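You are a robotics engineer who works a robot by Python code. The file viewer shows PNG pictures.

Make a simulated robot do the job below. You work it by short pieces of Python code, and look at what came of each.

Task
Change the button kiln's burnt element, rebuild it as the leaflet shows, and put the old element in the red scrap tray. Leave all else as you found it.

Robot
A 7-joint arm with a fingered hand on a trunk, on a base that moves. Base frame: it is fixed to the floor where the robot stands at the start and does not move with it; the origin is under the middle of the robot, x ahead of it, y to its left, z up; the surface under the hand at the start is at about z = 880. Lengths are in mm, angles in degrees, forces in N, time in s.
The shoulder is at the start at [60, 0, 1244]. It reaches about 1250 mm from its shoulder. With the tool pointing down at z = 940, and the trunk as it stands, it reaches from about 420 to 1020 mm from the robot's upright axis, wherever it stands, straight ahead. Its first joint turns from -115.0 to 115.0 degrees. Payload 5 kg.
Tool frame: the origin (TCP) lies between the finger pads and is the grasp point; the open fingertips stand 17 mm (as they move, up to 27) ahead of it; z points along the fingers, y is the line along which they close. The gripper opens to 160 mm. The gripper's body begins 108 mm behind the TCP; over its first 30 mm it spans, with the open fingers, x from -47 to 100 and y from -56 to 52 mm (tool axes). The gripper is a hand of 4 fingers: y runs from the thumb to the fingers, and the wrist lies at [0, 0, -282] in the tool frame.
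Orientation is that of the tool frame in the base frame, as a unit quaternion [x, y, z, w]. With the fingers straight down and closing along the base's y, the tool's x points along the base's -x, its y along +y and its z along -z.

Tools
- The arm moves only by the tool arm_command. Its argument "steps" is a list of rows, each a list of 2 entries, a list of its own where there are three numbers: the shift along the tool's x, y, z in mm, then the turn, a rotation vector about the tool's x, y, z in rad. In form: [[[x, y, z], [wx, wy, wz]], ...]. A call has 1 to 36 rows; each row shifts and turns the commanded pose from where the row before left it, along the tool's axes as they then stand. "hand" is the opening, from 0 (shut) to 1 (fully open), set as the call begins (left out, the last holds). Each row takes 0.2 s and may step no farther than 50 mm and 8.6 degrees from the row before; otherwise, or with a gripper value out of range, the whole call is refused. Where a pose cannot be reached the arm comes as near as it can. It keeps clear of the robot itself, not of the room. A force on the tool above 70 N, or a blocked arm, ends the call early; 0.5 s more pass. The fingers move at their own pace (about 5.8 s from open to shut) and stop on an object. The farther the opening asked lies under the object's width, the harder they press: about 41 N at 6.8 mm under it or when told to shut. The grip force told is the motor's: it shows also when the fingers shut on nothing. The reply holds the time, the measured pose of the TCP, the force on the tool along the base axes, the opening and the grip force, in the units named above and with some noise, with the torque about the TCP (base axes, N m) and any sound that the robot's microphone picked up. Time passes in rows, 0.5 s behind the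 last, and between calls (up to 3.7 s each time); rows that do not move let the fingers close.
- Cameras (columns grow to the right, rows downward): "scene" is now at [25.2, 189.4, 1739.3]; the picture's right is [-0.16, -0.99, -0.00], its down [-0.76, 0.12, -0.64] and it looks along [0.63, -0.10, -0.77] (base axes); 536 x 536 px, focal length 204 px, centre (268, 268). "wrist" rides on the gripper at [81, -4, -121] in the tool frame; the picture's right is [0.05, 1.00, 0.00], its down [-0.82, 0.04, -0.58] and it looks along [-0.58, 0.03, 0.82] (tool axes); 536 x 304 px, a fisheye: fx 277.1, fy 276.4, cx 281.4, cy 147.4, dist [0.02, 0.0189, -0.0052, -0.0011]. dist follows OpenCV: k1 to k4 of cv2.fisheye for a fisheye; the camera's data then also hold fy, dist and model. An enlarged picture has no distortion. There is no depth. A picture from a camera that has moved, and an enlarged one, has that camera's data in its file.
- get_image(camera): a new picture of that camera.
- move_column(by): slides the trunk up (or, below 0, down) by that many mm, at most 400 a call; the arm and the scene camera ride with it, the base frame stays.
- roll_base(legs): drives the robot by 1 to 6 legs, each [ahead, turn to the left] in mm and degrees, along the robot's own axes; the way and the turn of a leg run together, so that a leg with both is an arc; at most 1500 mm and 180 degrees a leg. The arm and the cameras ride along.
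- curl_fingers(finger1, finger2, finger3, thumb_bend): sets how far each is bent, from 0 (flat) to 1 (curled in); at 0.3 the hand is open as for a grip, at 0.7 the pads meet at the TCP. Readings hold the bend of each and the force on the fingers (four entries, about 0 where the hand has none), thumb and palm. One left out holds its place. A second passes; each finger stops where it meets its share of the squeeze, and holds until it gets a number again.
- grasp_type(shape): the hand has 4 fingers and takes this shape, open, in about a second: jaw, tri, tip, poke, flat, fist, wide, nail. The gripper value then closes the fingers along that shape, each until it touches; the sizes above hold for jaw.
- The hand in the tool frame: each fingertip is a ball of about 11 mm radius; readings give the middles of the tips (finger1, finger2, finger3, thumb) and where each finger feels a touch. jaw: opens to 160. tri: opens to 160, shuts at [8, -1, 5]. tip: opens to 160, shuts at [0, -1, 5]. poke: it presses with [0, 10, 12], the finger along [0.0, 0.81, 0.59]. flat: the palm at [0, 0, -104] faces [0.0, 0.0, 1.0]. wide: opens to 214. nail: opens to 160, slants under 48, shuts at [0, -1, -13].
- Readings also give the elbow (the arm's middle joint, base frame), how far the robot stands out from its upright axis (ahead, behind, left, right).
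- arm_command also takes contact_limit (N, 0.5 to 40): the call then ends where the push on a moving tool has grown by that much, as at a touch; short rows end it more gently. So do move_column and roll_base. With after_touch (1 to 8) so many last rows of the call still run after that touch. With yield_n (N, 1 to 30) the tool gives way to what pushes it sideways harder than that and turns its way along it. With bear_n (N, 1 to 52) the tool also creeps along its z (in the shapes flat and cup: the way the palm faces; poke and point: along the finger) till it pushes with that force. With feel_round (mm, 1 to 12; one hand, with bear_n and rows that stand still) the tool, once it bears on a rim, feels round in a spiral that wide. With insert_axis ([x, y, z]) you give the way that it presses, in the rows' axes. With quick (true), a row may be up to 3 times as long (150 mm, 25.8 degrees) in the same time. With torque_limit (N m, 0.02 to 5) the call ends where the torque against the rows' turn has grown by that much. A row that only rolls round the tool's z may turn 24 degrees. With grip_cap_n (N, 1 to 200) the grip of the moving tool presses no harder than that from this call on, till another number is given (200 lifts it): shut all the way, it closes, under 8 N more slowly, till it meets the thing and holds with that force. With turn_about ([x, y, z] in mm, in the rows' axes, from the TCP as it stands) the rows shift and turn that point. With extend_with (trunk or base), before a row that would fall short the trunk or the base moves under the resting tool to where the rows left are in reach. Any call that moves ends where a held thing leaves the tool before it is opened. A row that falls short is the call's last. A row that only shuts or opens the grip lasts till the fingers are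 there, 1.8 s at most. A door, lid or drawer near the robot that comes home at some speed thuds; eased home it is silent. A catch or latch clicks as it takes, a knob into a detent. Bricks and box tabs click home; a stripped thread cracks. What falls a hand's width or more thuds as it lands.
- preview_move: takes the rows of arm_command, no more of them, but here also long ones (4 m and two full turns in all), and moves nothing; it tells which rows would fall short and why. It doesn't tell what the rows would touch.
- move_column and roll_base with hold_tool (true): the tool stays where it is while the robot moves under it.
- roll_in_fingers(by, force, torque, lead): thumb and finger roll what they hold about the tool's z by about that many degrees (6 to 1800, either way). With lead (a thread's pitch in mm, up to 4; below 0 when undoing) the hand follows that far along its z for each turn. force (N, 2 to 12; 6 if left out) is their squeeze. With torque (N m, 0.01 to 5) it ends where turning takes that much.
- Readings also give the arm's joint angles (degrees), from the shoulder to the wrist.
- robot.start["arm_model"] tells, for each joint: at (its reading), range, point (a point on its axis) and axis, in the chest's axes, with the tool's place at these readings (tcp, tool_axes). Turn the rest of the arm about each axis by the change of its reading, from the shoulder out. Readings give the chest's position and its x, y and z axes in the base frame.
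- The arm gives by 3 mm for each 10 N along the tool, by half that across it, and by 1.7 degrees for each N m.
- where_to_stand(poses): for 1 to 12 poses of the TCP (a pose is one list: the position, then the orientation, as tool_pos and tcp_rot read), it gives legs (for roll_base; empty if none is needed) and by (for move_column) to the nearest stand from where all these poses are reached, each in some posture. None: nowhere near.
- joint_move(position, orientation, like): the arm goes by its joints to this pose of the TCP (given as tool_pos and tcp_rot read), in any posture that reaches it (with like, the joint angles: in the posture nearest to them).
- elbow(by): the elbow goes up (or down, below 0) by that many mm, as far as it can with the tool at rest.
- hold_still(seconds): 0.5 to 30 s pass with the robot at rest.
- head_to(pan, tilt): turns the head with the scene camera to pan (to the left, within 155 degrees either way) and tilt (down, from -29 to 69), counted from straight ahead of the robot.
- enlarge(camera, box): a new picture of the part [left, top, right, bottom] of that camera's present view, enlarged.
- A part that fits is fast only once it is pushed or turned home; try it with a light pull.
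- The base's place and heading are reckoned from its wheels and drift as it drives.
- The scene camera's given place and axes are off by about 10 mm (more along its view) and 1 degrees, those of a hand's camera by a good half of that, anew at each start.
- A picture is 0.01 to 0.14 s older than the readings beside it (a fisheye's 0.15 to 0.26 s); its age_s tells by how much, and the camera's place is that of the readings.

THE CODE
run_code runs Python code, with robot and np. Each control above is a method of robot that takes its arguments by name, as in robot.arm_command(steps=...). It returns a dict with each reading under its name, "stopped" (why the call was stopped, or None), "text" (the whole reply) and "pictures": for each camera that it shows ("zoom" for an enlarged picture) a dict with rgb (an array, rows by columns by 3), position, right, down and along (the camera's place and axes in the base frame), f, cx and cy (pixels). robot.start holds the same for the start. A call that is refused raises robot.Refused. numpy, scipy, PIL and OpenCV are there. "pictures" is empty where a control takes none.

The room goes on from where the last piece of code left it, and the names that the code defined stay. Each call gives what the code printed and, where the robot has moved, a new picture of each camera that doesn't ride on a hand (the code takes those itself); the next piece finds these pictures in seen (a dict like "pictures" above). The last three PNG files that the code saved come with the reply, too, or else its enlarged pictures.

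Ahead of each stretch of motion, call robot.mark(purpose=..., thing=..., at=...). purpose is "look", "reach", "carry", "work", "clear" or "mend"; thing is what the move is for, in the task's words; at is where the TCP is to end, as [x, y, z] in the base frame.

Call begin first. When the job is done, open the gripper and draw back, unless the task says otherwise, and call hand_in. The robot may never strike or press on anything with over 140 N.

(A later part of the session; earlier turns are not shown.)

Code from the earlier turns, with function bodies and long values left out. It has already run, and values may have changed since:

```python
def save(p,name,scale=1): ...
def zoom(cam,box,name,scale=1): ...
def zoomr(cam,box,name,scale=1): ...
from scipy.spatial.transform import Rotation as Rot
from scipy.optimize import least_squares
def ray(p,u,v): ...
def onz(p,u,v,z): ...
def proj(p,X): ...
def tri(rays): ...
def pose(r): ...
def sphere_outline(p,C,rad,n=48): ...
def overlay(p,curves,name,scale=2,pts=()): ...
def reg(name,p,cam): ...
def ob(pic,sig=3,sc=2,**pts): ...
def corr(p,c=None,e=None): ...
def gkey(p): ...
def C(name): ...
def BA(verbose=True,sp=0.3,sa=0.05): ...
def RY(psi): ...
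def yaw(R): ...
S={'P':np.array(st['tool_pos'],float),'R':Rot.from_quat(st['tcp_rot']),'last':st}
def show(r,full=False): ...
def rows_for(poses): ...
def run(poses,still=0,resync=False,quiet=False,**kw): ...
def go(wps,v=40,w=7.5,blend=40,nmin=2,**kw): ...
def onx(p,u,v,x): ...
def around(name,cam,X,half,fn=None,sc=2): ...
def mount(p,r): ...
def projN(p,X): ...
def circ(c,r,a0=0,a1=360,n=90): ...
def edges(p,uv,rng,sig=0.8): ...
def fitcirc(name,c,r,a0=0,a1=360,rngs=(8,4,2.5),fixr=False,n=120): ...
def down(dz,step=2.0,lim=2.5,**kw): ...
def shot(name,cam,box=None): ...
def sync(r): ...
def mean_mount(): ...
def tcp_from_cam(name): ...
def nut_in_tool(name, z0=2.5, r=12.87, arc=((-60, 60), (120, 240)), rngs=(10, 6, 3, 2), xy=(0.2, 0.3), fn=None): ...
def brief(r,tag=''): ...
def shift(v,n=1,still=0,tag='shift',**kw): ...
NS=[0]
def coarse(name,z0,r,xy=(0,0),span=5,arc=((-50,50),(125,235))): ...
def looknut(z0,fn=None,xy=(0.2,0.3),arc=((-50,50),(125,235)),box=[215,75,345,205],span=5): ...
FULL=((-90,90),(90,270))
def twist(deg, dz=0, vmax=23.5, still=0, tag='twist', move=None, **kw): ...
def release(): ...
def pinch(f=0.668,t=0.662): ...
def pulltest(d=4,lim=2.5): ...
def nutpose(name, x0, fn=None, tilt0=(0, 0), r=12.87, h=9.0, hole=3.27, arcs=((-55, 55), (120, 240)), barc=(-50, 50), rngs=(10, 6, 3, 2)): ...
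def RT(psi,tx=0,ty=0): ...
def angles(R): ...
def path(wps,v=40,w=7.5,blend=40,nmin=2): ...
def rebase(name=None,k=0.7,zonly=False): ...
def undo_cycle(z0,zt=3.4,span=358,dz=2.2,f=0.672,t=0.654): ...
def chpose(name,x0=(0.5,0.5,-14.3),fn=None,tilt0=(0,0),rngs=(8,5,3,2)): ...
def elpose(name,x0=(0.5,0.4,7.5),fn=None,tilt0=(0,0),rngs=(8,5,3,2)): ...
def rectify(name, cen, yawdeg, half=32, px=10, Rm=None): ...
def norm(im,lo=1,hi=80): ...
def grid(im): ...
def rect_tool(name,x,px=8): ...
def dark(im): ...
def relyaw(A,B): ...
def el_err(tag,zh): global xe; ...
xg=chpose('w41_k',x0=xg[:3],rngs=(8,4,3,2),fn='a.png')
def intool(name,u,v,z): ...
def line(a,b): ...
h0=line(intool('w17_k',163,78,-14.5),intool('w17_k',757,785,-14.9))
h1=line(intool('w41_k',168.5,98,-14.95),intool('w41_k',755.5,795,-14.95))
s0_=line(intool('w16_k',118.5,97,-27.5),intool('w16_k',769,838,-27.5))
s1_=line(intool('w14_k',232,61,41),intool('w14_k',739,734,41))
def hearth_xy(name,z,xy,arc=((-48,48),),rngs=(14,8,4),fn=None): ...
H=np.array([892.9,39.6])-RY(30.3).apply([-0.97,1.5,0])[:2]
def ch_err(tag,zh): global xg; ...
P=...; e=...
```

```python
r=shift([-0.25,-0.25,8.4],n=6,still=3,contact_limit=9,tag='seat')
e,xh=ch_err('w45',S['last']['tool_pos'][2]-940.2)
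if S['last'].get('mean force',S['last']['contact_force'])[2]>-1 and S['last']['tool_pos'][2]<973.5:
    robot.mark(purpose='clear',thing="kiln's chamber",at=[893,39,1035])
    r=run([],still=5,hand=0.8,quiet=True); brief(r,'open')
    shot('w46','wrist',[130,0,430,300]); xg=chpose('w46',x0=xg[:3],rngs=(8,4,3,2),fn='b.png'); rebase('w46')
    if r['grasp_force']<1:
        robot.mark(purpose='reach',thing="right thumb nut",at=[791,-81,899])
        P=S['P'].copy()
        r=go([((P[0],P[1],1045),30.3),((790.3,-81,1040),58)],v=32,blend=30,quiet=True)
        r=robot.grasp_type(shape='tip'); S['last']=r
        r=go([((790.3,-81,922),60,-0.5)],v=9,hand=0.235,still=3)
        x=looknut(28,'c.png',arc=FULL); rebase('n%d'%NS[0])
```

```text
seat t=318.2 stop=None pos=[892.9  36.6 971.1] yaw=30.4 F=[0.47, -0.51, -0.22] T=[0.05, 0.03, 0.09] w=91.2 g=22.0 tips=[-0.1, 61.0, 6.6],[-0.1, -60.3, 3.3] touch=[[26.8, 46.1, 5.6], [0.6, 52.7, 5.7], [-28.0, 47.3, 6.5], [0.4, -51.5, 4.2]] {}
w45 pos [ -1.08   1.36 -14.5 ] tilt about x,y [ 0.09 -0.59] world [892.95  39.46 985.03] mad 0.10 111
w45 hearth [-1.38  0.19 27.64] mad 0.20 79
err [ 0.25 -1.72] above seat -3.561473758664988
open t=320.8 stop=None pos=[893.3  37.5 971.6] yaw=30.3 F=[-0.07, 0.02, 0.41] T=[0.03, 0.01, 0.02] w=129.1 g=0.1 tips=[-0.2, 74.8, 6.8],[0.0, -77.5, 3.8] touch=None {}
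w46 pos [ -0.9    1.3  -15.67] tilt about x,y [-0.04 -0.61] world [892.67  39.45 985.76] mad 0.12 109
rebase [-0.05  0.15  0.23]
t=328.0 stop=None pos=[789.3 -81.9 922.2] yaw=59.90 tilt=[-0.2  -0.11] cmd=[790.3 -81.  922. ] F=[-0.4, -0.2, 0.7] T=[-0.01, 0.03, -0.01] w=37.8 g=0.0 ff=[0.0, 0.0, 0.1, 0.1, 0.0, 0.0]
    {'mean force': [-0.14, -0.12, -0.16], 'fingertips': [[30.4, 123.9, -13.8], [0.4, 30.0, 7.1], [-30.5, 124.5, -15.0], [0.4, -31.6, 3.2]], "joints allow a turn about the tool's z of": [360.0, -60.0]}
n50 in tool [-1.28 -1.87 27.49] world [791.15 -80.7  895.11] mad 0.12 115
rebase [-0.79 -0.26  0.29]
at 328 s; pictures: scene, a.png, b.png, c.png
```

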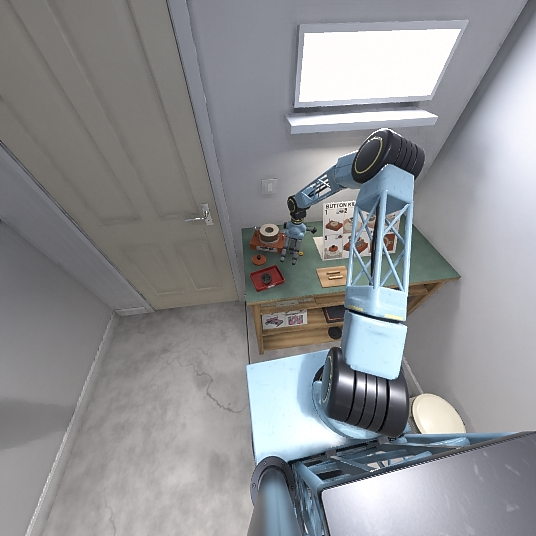

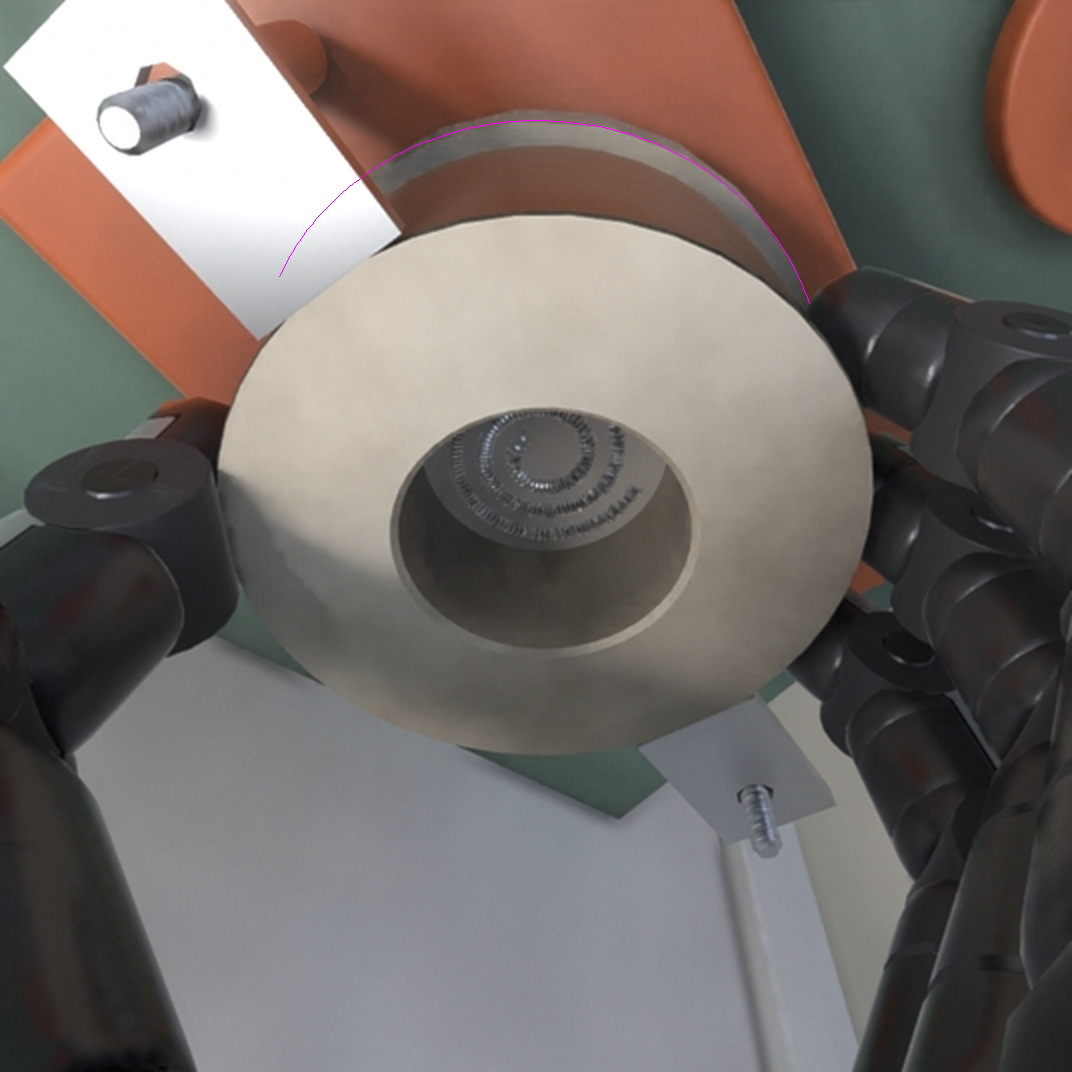

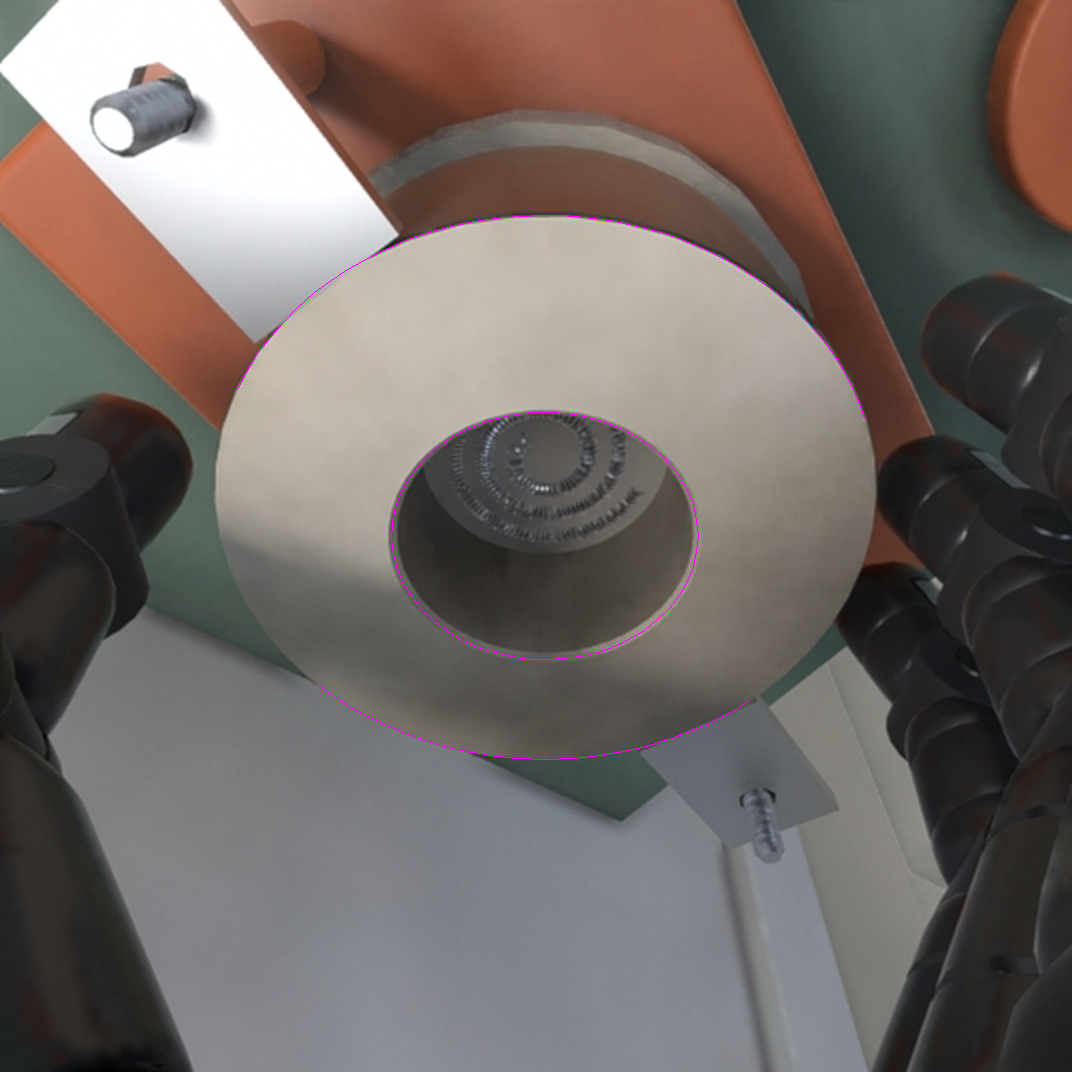

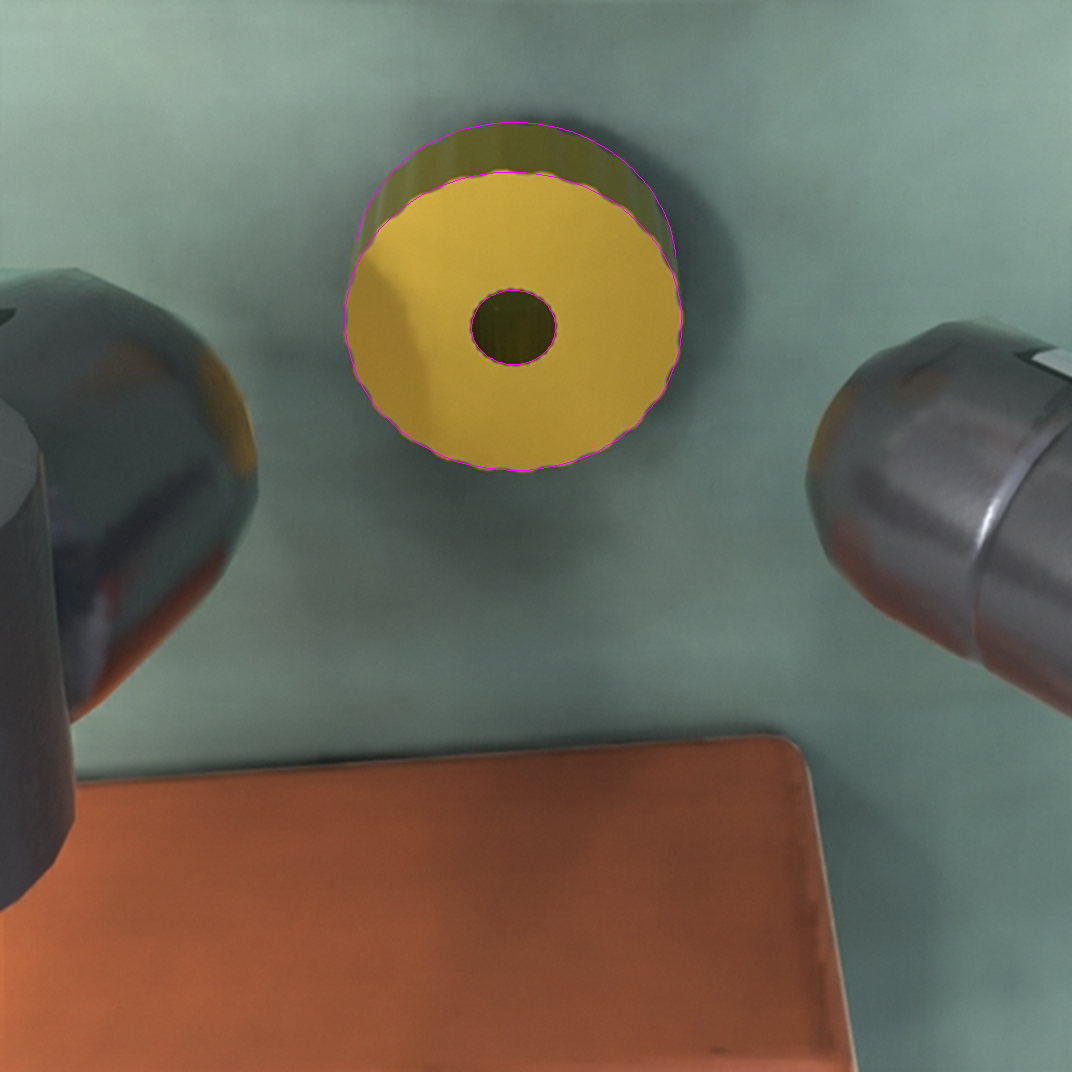

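```python
def pick_nut(x,psi=60):
    tgt=S['P']+S['R'].apply([x[0]-0.2,x[1]-0.2,x[2]-8.5])
    go([(tgt,psi,-0.5)],v=10,quiet=True)
    r=down(6,0.7,1.6,quiet=True); brief(r,'touch'); print(r['finger forces'])
    x=looknut(5,arc=FULL); return x
x=pick_nut(x)
if np.hypot(x[0]-0.2,0.5*(x[1]-0.2))<1.1 and x[2]<6:
    r=run([],still=6,hand=0,grip_cap_n=8,quiet=True); brief(r,'close'); print(r['finger forces'])
    shot('n52','wrist',[215,75,345,205]); xn=nutpose('n52',x,'a.png',tilt0=(2,0),rngs=(12,8,4,2)); NS[0]=52
```

```text
touch t=331.4 stop=stopped in row 8: the force on the tool changed by as much as was asked; the commanded pose now lies on the row's line, as far along as the tool got pos=[791.7 -82.4 898.3] yaw=59.9 F=[0.4, 0.5, 1.4] T=[0.0, 0.01, -0.03] w=37.5 g=0.1 tips=[0.5, 30.3, 6.0],[0.4, -31.6, 3.2] touch=[None, [-4.2, 26.9, 18.7], None, None] {}
[0.1, 0.6, 0.0, 0.0, 0.1, 0.0]
n51 in tool [0.61 0.13 4.1 ] world [790.88 -82.51 894.25] mad 0.11 109
close t=334.1 stop=None pos=[791.8 -82.4 898.1] yaw=59.9 F=[0.06, -0.05, 0.4] T=[0.02, -0.02, -0.01] w=22.5 g=8.1 tips=[0.2, 18.5, 6.5],[-0.2, -24.0, 3.3] touch=[None, [-0.4, 11.3, 6.4], None, [-1.1, -14.5, 4.8]] {}
[0.0, 6.9, 0.0, 0.0, 7.2, 0.0]
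n52 pos [ 0.45 -1.24  4.14] tilt about x,y [-0.25 -1.21] world [792.22 -83.01 894.  ] mad 0.10 194
at 334 s; pictures: scene, a.png
```

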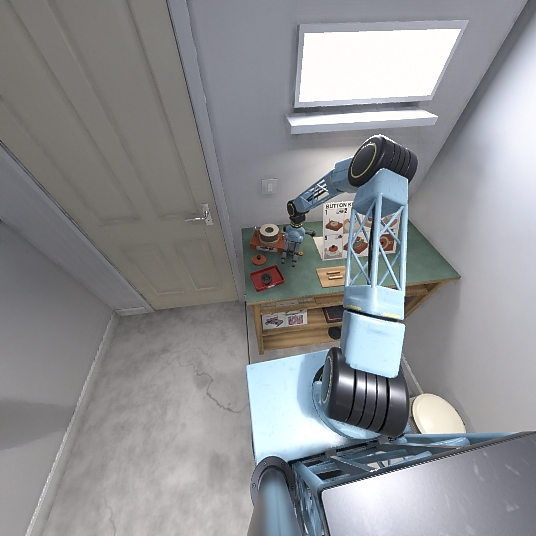

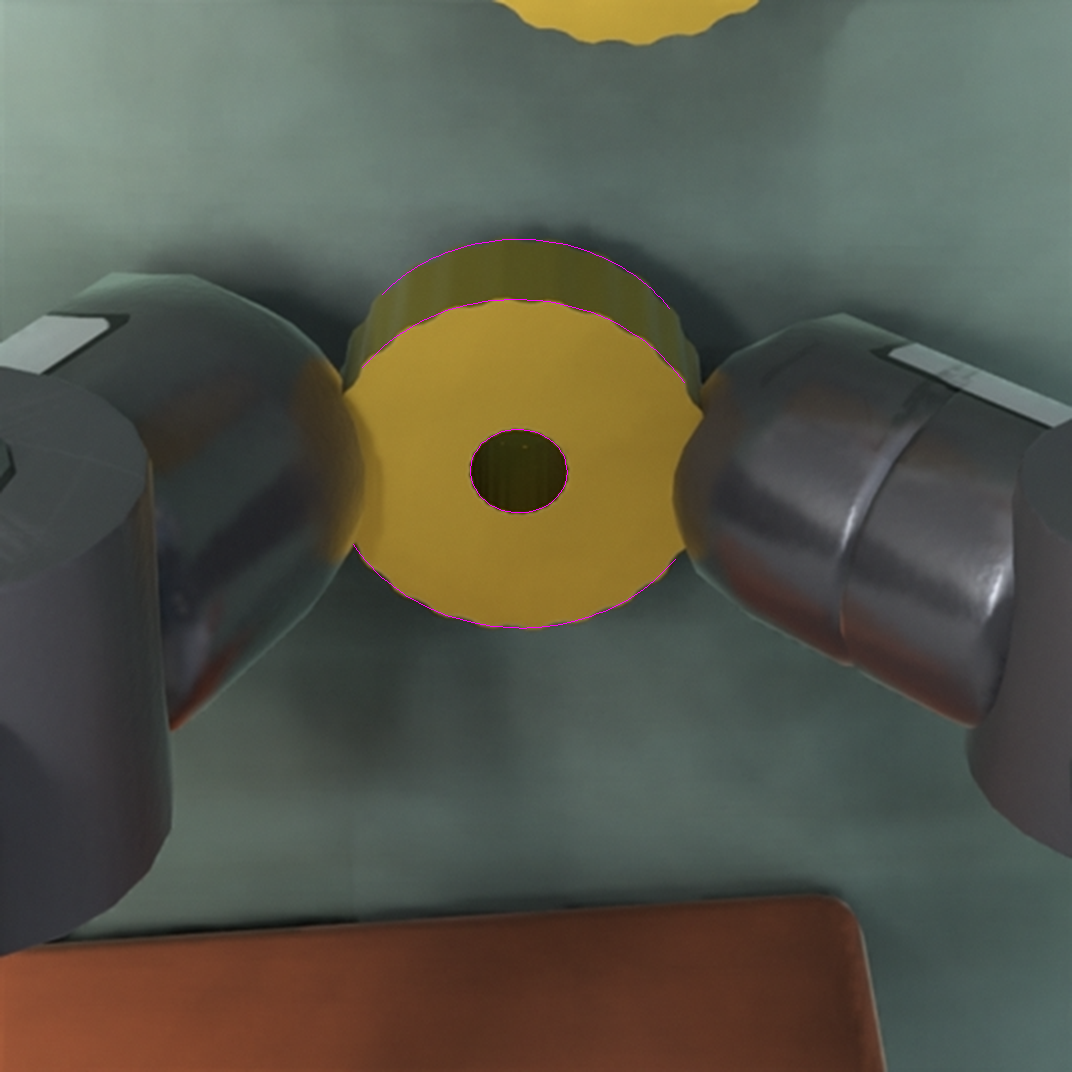

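```python
rebase('n52',zonly=True,k=0.5)
SR=np.array([861.7,-34.2,999.0]); SL=np.array([923.0,113.7,999.0])
robot.mark(purpose='carry',thing="right thumb nut",at=[862,-34,1008])
P=S['P'].copy(); H=SR-RY(90).apply([xn[0],xn[1],0])
r=go([((P[0],P[1],1050),70,0),((H[0],H[1],1052),90,0)],v=28,blend=50,still=3)
def heldnut(fn=None):
    global xn
    NS[0]+=1; n='n%d'%NS[0]; shot(n,'wrist',[215,75,345,205]); xn=nutpose(n,xn[:3],fn,tilt0=xn[3:],rngs=(12,8,4,2)); return xn
heldnut(); rebase('n%d'%NS[0],k=0.5)
SB=[205,35,355,185]
save(shot('w47','wrist',SB),'a.png',2)
```

```text
rebase [ 0.    0.   -0.09]
t=337.0 stop=None pos=[ 860.9  -33.9 1051.5] yaw=90.16 tilt=[ 0.08 -0.24] cmd=[ 860.46  -33.75 1052.  ] F=[0.7, 0.3, -0.6] T=[-0.01, 0.0, 0.02] w=22.5 g=7.6 ff=[0.1, 6.9, 0.1, 0.0, 6.9, 0.0]
    {'mean force': [0.64, -0.2, -0.49], 'fingertips': [[29.2, 94.6, 3.9], [0.2, 18.5, 6.5], [-30.0, 94.7, 4.1], [-0.2, -24.0, 3.3]], 'touch': [None, [0.4, 11.4, 6.3], None, [-0.4, -13.9, 3.7]], "joints allow a turn about the tool's z of": [360.0, -20.0]}
n53 pos [ 0.36 -1.25  4.29] tilt about x,y [-0.12 -1.07] world [ 861.93  -31.74 1047.64] mad 0.10 192
rebase [ 0.16  0.56 -0.14]
at 337 s; pictures: scene, a.png
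```

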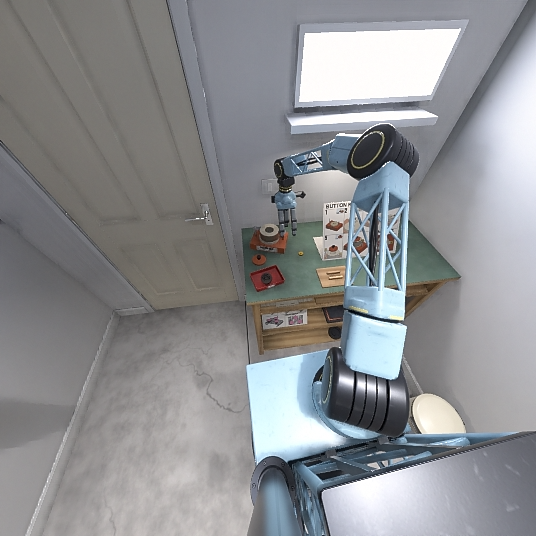

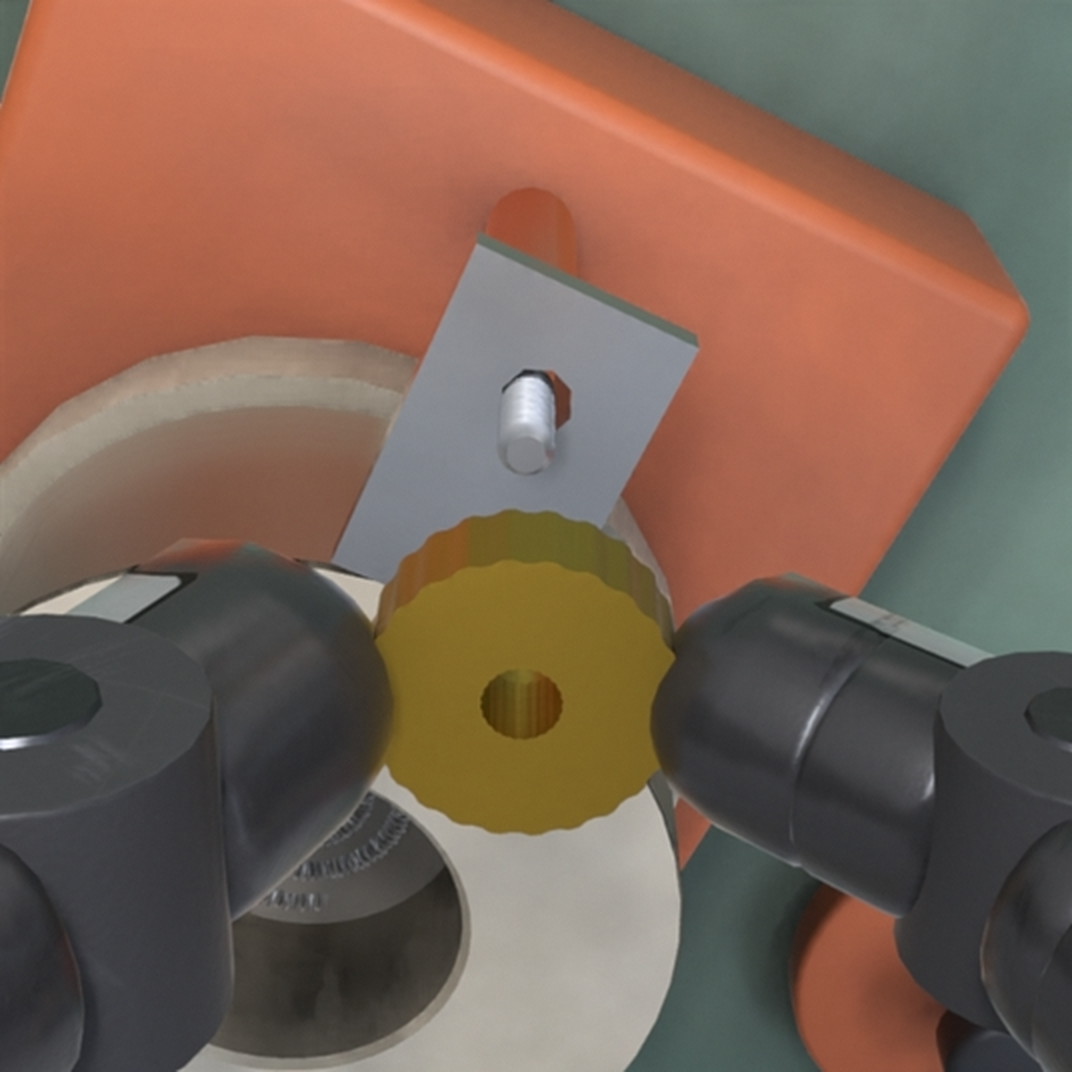

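```python
zs=52.7
st_=intool('w47',525,455,zs); c1=intool('w47',477,243,zs+13); c2=intool('w47',699,349,zs+13); print(st_,c1-st_,c2-st_,np.linalg.norm(c1-c2))
def nutbottom(): return xn[:3]+Rot.from_rotvec(np.radians([xn[3],xn[4]+0.4,0])).apply([0,0,14])+[0.15,0,-0.25]
nb=nutbottom(); print(nb)
tgt=S['P']+S['R'].apply(st_-nb-[0,0,3.2])
r=go([(tgt,90)],v=12,still=3,quiet=True); brief(r,'over')
heldnut(); save(shot('w48','wrist',SB),'a.png',2)
```

```text
[ 0.04 -1.56 52.7 ] [17.29 -5.86 13.  ] [ 7.18 18.05 13.  ] 25.955096736748974
[ 0.34 -1.22 18.04]
over t=338.7 stop=None pos=[ 861.1  -33.6 1019.7] yaw=90.2 F=[0.27, 0.06, -0.67] T=[-0.02, -0.02, 0.02] w=21.0 g=8.0 tips=[1.0, 18.5, 7.6],[-0.2, -23.8, 3.2] touch=[None, [0.3, 11.4, 5.8], None, [0.4, -13.9, 3.5]] {}
n54 pos [ 0.31 -1.09  4.67] tilt about x,y [ 1.33 -1.45] world [ 861.84  -32.4  1015.67] mad 0.09 189
at 339 s; pictures: scene, a.png
```

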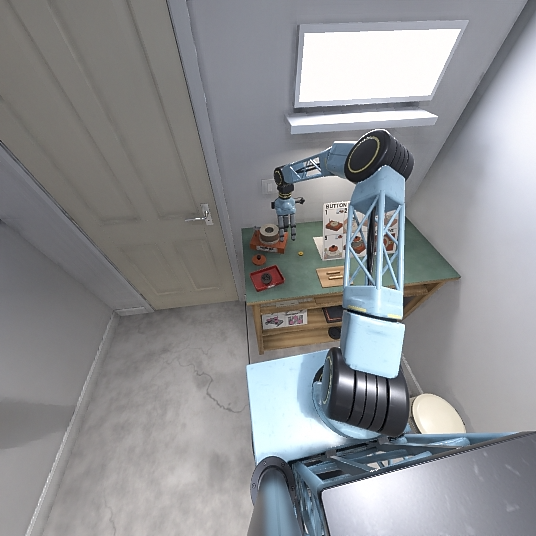

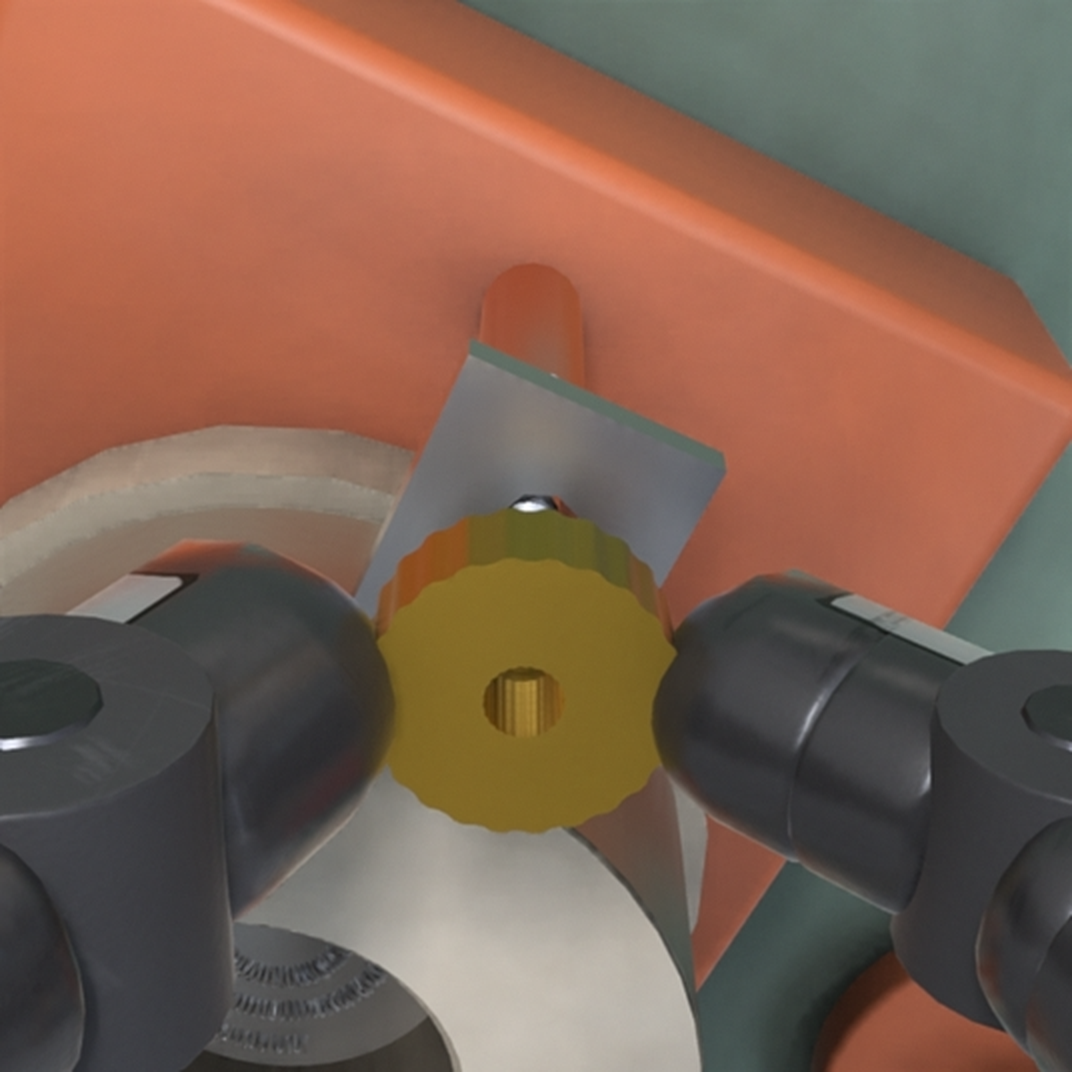

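```python
def stud_from_corners(name,uv1,uv2,o1,o2,z0):
    f=lambda z:np.r_[np.linalg.norm(intool(name,*uv1,z[0])-intool(name,*uv2,z[0]))-np.linalg.norm(o1-o2),(z[0]-z0)*0.12]
    z=least_squares(f,[z0]).x[0]; return (intool(name,*uv1,z)-o1+intool(name,*uv2,z)-o2)/2
s2=stud_from_corners('w48',(469,353),(726,471),c1-st_,c2-st_,34.2); nb=nutbottom(); e=s2-nb; print(s2,nb,e)
k=0.6 if np.hypot(*e[:2])>0.5 else 0
P=S['P']+S['R'].apply([k*e[0],k*e[1],0.8])
r=run([(P+[0,0,-1.0*i],S['R']) for i in range(15)],contact_limit=2.5,quiet=True); brief(r,'feed'); print(r.get('heard'))
heldnut('b.png'); save(shot('w49','wrist',SB),'a.png',2)
```

```text
[ 0.74 -1.24 21.04] [ 0.2  -1.42 18.41] [0.53 0.18 2.62]
feed t=341.9 stop=stopped in row 13: the force on the tool changed by as much as was asked; the commanded pose now lies on the row's line, as far along as the tool got pos=[ 861.   -33.9 1010.7] yaw=90.2 F=[-0.4, -0.1, -1.1] T=[-0.01, 0.03, -0.02] w=21.0 g=7.6 tips=[1.0, 18.5, 7.6],[0.3, -23.5, 3.7] touch=[None, [-0.4, 11.2, 6.9], None, [-0.1, -14.1, 4.8]] {}
None
n55 pos [ 0.36 -1.23  4.88] tilt about x,y [ 0.19 -0.59] world [ 860.55  -32.   1004.25] mad 0.10 193
at 342 s; pictures: scene, b.png, a.png
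```

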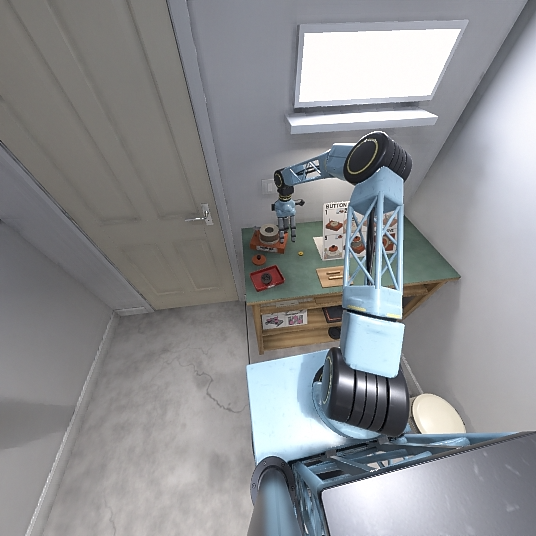

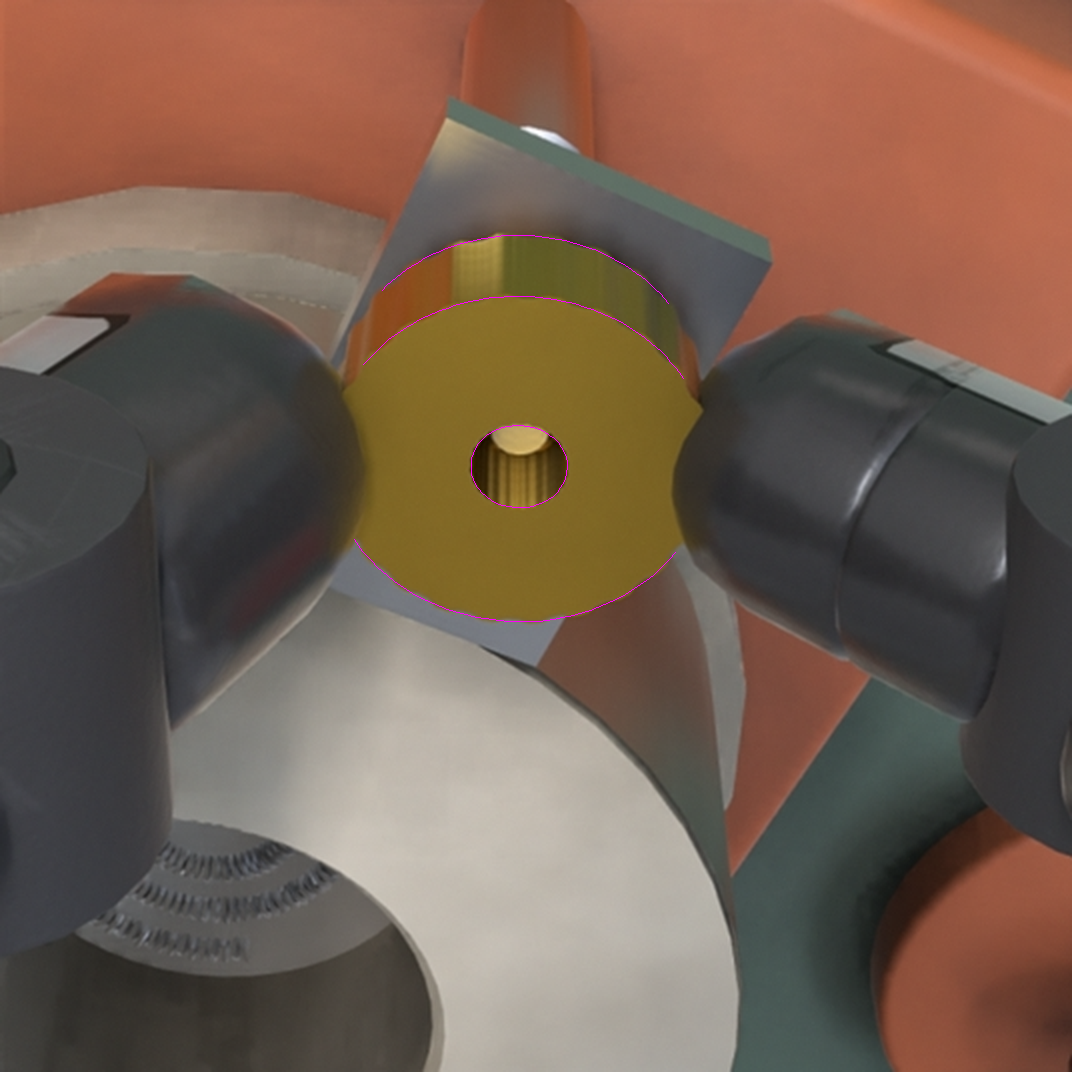

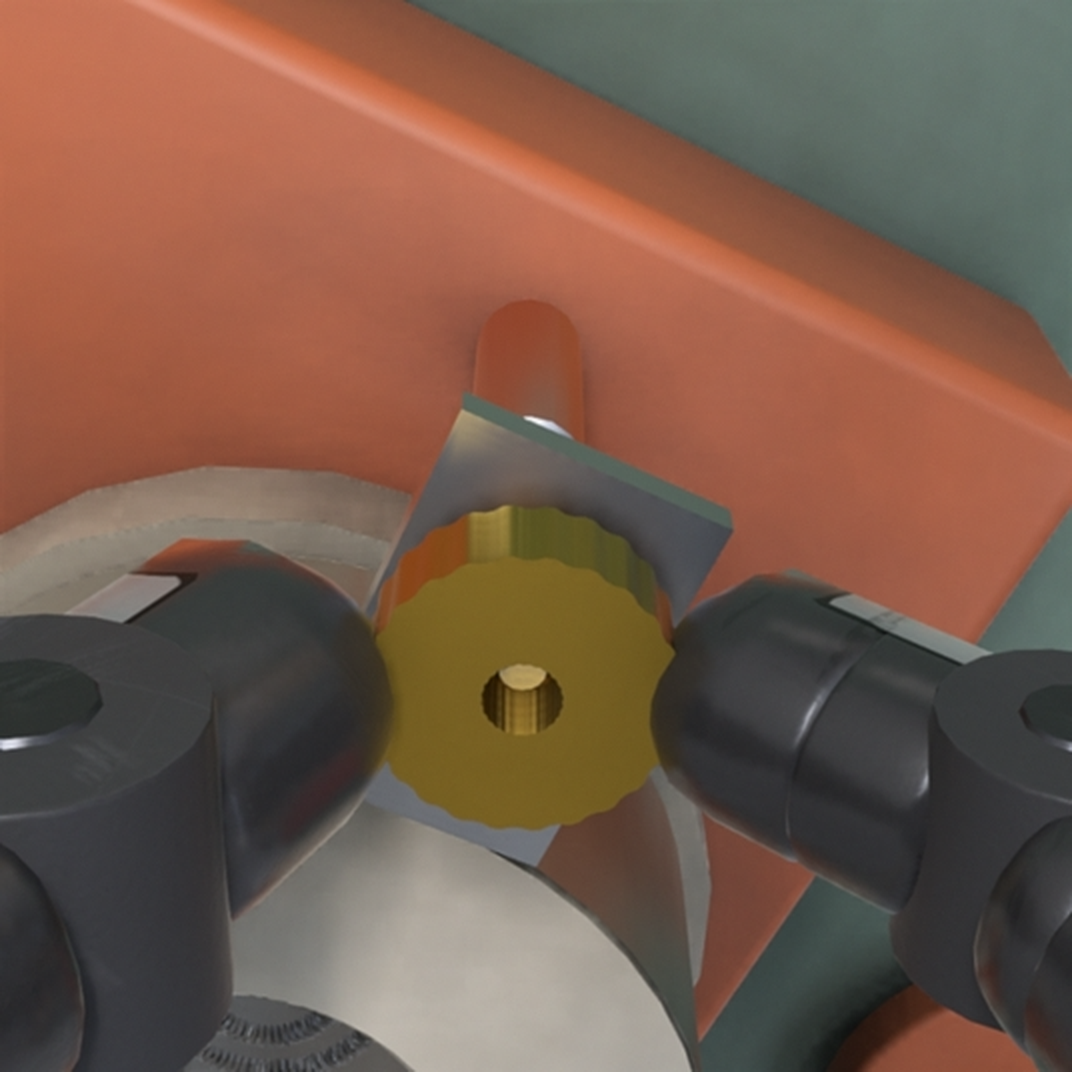

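```python
robot.mark(purpose='work',thing="right thumb nut",at=[862,-34,1006])
AX=np.array([0.2,-2.2,0])
r=twist(-356,dz=-1.3,move=[0,0,0.7],still=2,contact_limit=9,torque_limit=0.15); print(r['joint angles'],r['finger forces'],r.get('heard'))
heldnut('b.png')
AX=np.array([0,-1.0,0])
```

```text
twist t=346.1 stop=None pos=[ 860.4  -34.6 1007.5] yaw=94.0 F=[1.44, -1.31, -0.29] T=[-0.02, -0.02, 0.01] w=20.3 g=7.9 tips=[1.0, 18.5, 7.6],[0.3, -24.2, 2.5] touch=[None, [-0.3, 11.4, 7.3], None, [0.0, -13.8, 5.1]] {}
[-20.7, 56.7, -40.5, 77.5, 38.6, 60.0, 149.6] [0.1, 6.2, 0.0, 0.0, 7.7, 0.1] None
n56 pos [ 0.49 -0.92  5.25] tilt about x,y [ 0.15 -0.3 ] world [ 860.75  -33.43 1002.87] mad 0.10 192
at 346 s; pictures: scene, b.png
```

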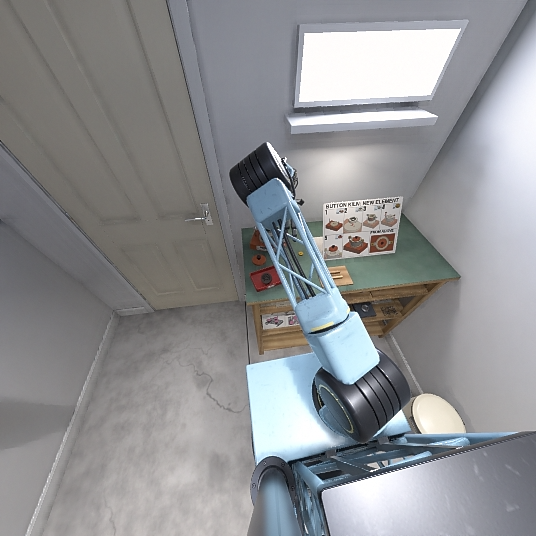

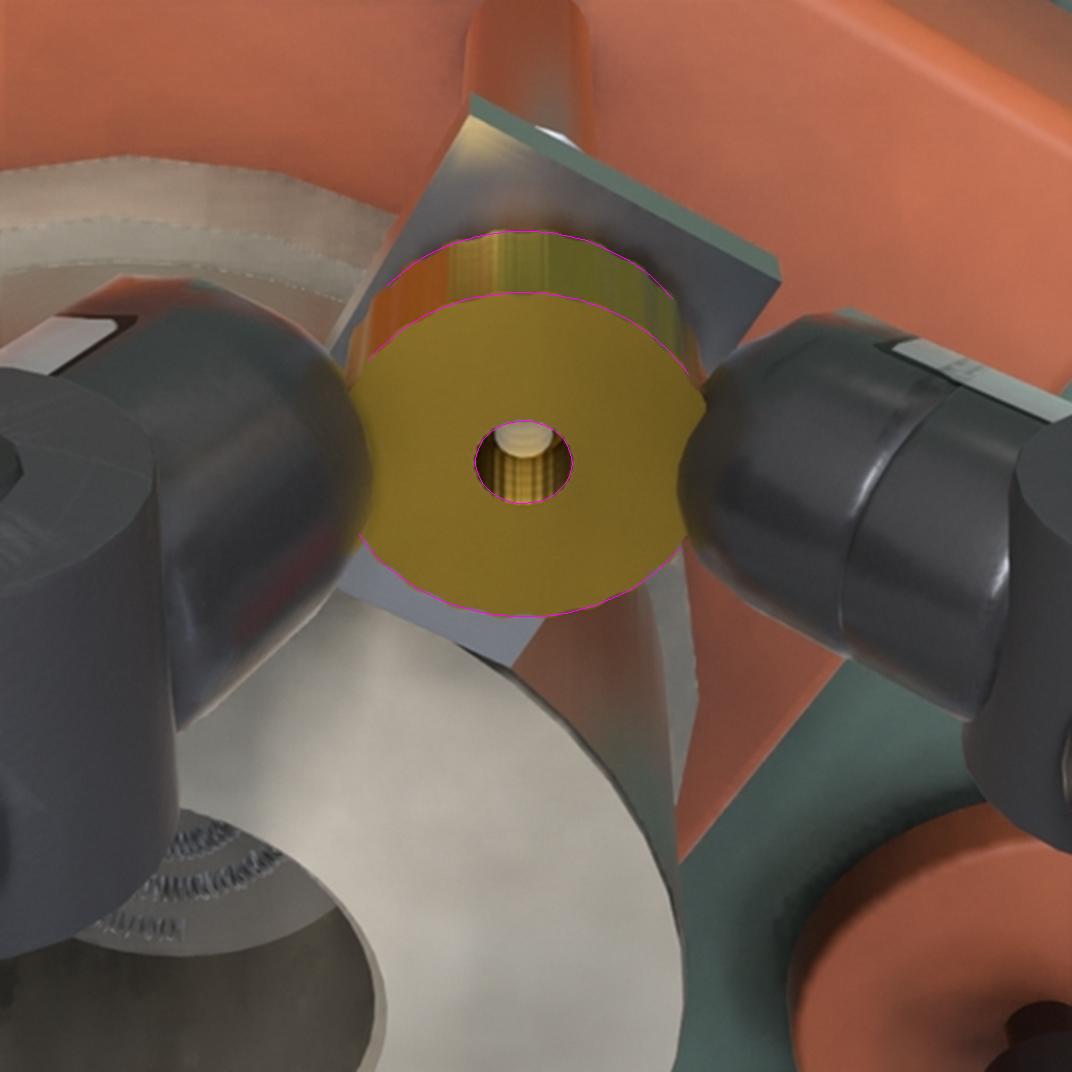

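```python
def do_cycle(z0,zt,span=356,dz=-1.0,back=None,f=0.672,t=0.654):
    release(); x=looknut(z0,arc=FULL)
    r=twist(back or span,dz=-(x[2]-zt),move=[0.6*x[0],0.6*x[1],0],still=2,contact_limit=5,tag='back',grip_cap_n=18)
    x=looknut(zt,'a.png',arc=FULL)
    if r['stopped'] or np.hypot(*x[:2])>2.0: print('HALT'); return None
    pinch(f,t)
    r=twist(-span,dz=dz,still=2,contact_limit=9,torque_limit=0.13); print(r['joint angles'],r['finger forces'],r.get('heard'))
    x=looknut(zt,'b.png')
    return None if r['stopped'] else (r,x)
out=do_cycle(5.2,4.7)
if out: out=do_cycle(4.7,5.4)
```

```text
n57 in tool [ 0.95 -1.85  4.72] world [ 860.59  -34.97 1003.07] mad 0.12 107
back t=351.7 stop=None pos=[ 861.2  -34.7 1008.2] yaw=90.0 F=[-0.28, 0.14, 0.24] T=[0.01, 0.0, 0.04] w=114.0 g=0.1 tips=[-0.1, 28.6, 6.2],[0.1, -31.4, 4.3] touch=None {}
n58 in tool [ 0.43 -0.45  3.75] world [ 861.19  -34.45 1005.12] mad 0.10 105
pinch t=353.0 stop=None pos=[ 862.3  -34.7 1007.4] yaw=89.8 F=[1.16, 0.3, 0.09] T=[0.02, -0.03, 0.0] w=106.2 g=7.4 tips=[0.3, 21.5, 7.5],[0.0, -23.6, 4.8] touch=[None, [-0.4, 12.7, 7.6], None, [1.0, -13.3, 4.9]] {}
    [0.1, 5.8, 0.0, 0.0, 8.5, 0.0] [0.27, 0.65, 0.28, 0.66]
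twist t=357.3 stop=None pos=[ 863.1  -35.  1006.5] yaw=93.6 F=[3.5, -0.87, -0.31] T=[-0.02, 0.02, 0.03] w=105.6 g=7.9 tips=[0.2, 20.3, 8.1],[-0.2, -21.5, 4.0] touch=[None, [-1.6, 12.5, 8.0], None, [0.7, -12.2, 4.9]] {}
[-20.3, 56.7, -40.1, 77.2, 38.6, 59.9, 150.0] [0.0, 6.3, 0.0, 0.0, 9.1, 0.1] None
n59 in tool [0.14 0.67 4.54] world [ 861.92  -33.18 1002.66] mad 0.12 113
n60 in tool [ 0.76 -0.29  4.44] world [ 859.92  -33.49 1003.11] mad 0.11 108
back t=362.6 stop=None pos=[ 861.9  -34.1 1008.5] yaw=90.2 F=[-0.17, -0.22, 0.07] T=[-0.01, 0.02, -0.02] w=114.0 g=0.0 tips=[0.3, 28.5, 7.5],[0.0, -30.7, 3.7] touch=None {}
n61 in tool [ 0.16 -0.34  5.27] world [ 862.05  -34.74 1001.64] mad 0.10 107
pinch t=363.8 stop=None pos=[ 862.6  -35.5 1008.6] yaw=90.0 F=[0.2, 0.38, 0.7] T=[0.01, -0.01, 0.02] w=105.8 g=6.3 tips=[1.1, 21.3, 7.8],[-0.4, -22.8, 4.9] touch=[None, [-1.7, 13.1, 8.1], None, [2.0, -13.5, 7.2]] {}
    [0.0, 5.8, 0.1, 0.0, 6.9, 0.0] [0.27, 0.64, 0.28, 0.66]
twist t=368.1 stop=None pos=[ 861.3  -35.2 1007.2] yaw=93.7 F=[-0.46, -0.83, 2.37] T=[-0.01, 0.01, 0.05] w=105.8 g=7.3 tips=[1.1, 21.3, 7.8],[0.0, -22.8, 4.2] touch=[None, [-1.0, 12.5, 7.8], None, [1.8, -12.9, 5.7]] {}
[-20.3, 56.8, -40.2, 77.2, 38.7, 60.0, 149.8] [0.1, 6.6, 0.0, 0.1, 6.2, 0.0] None
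n62 in tool [0.21 0.41 5.53] world [ 862.46  -34.52 1001.26] mad 0.12 114
at 368 s; pictures: scene, a.png, b.png
```

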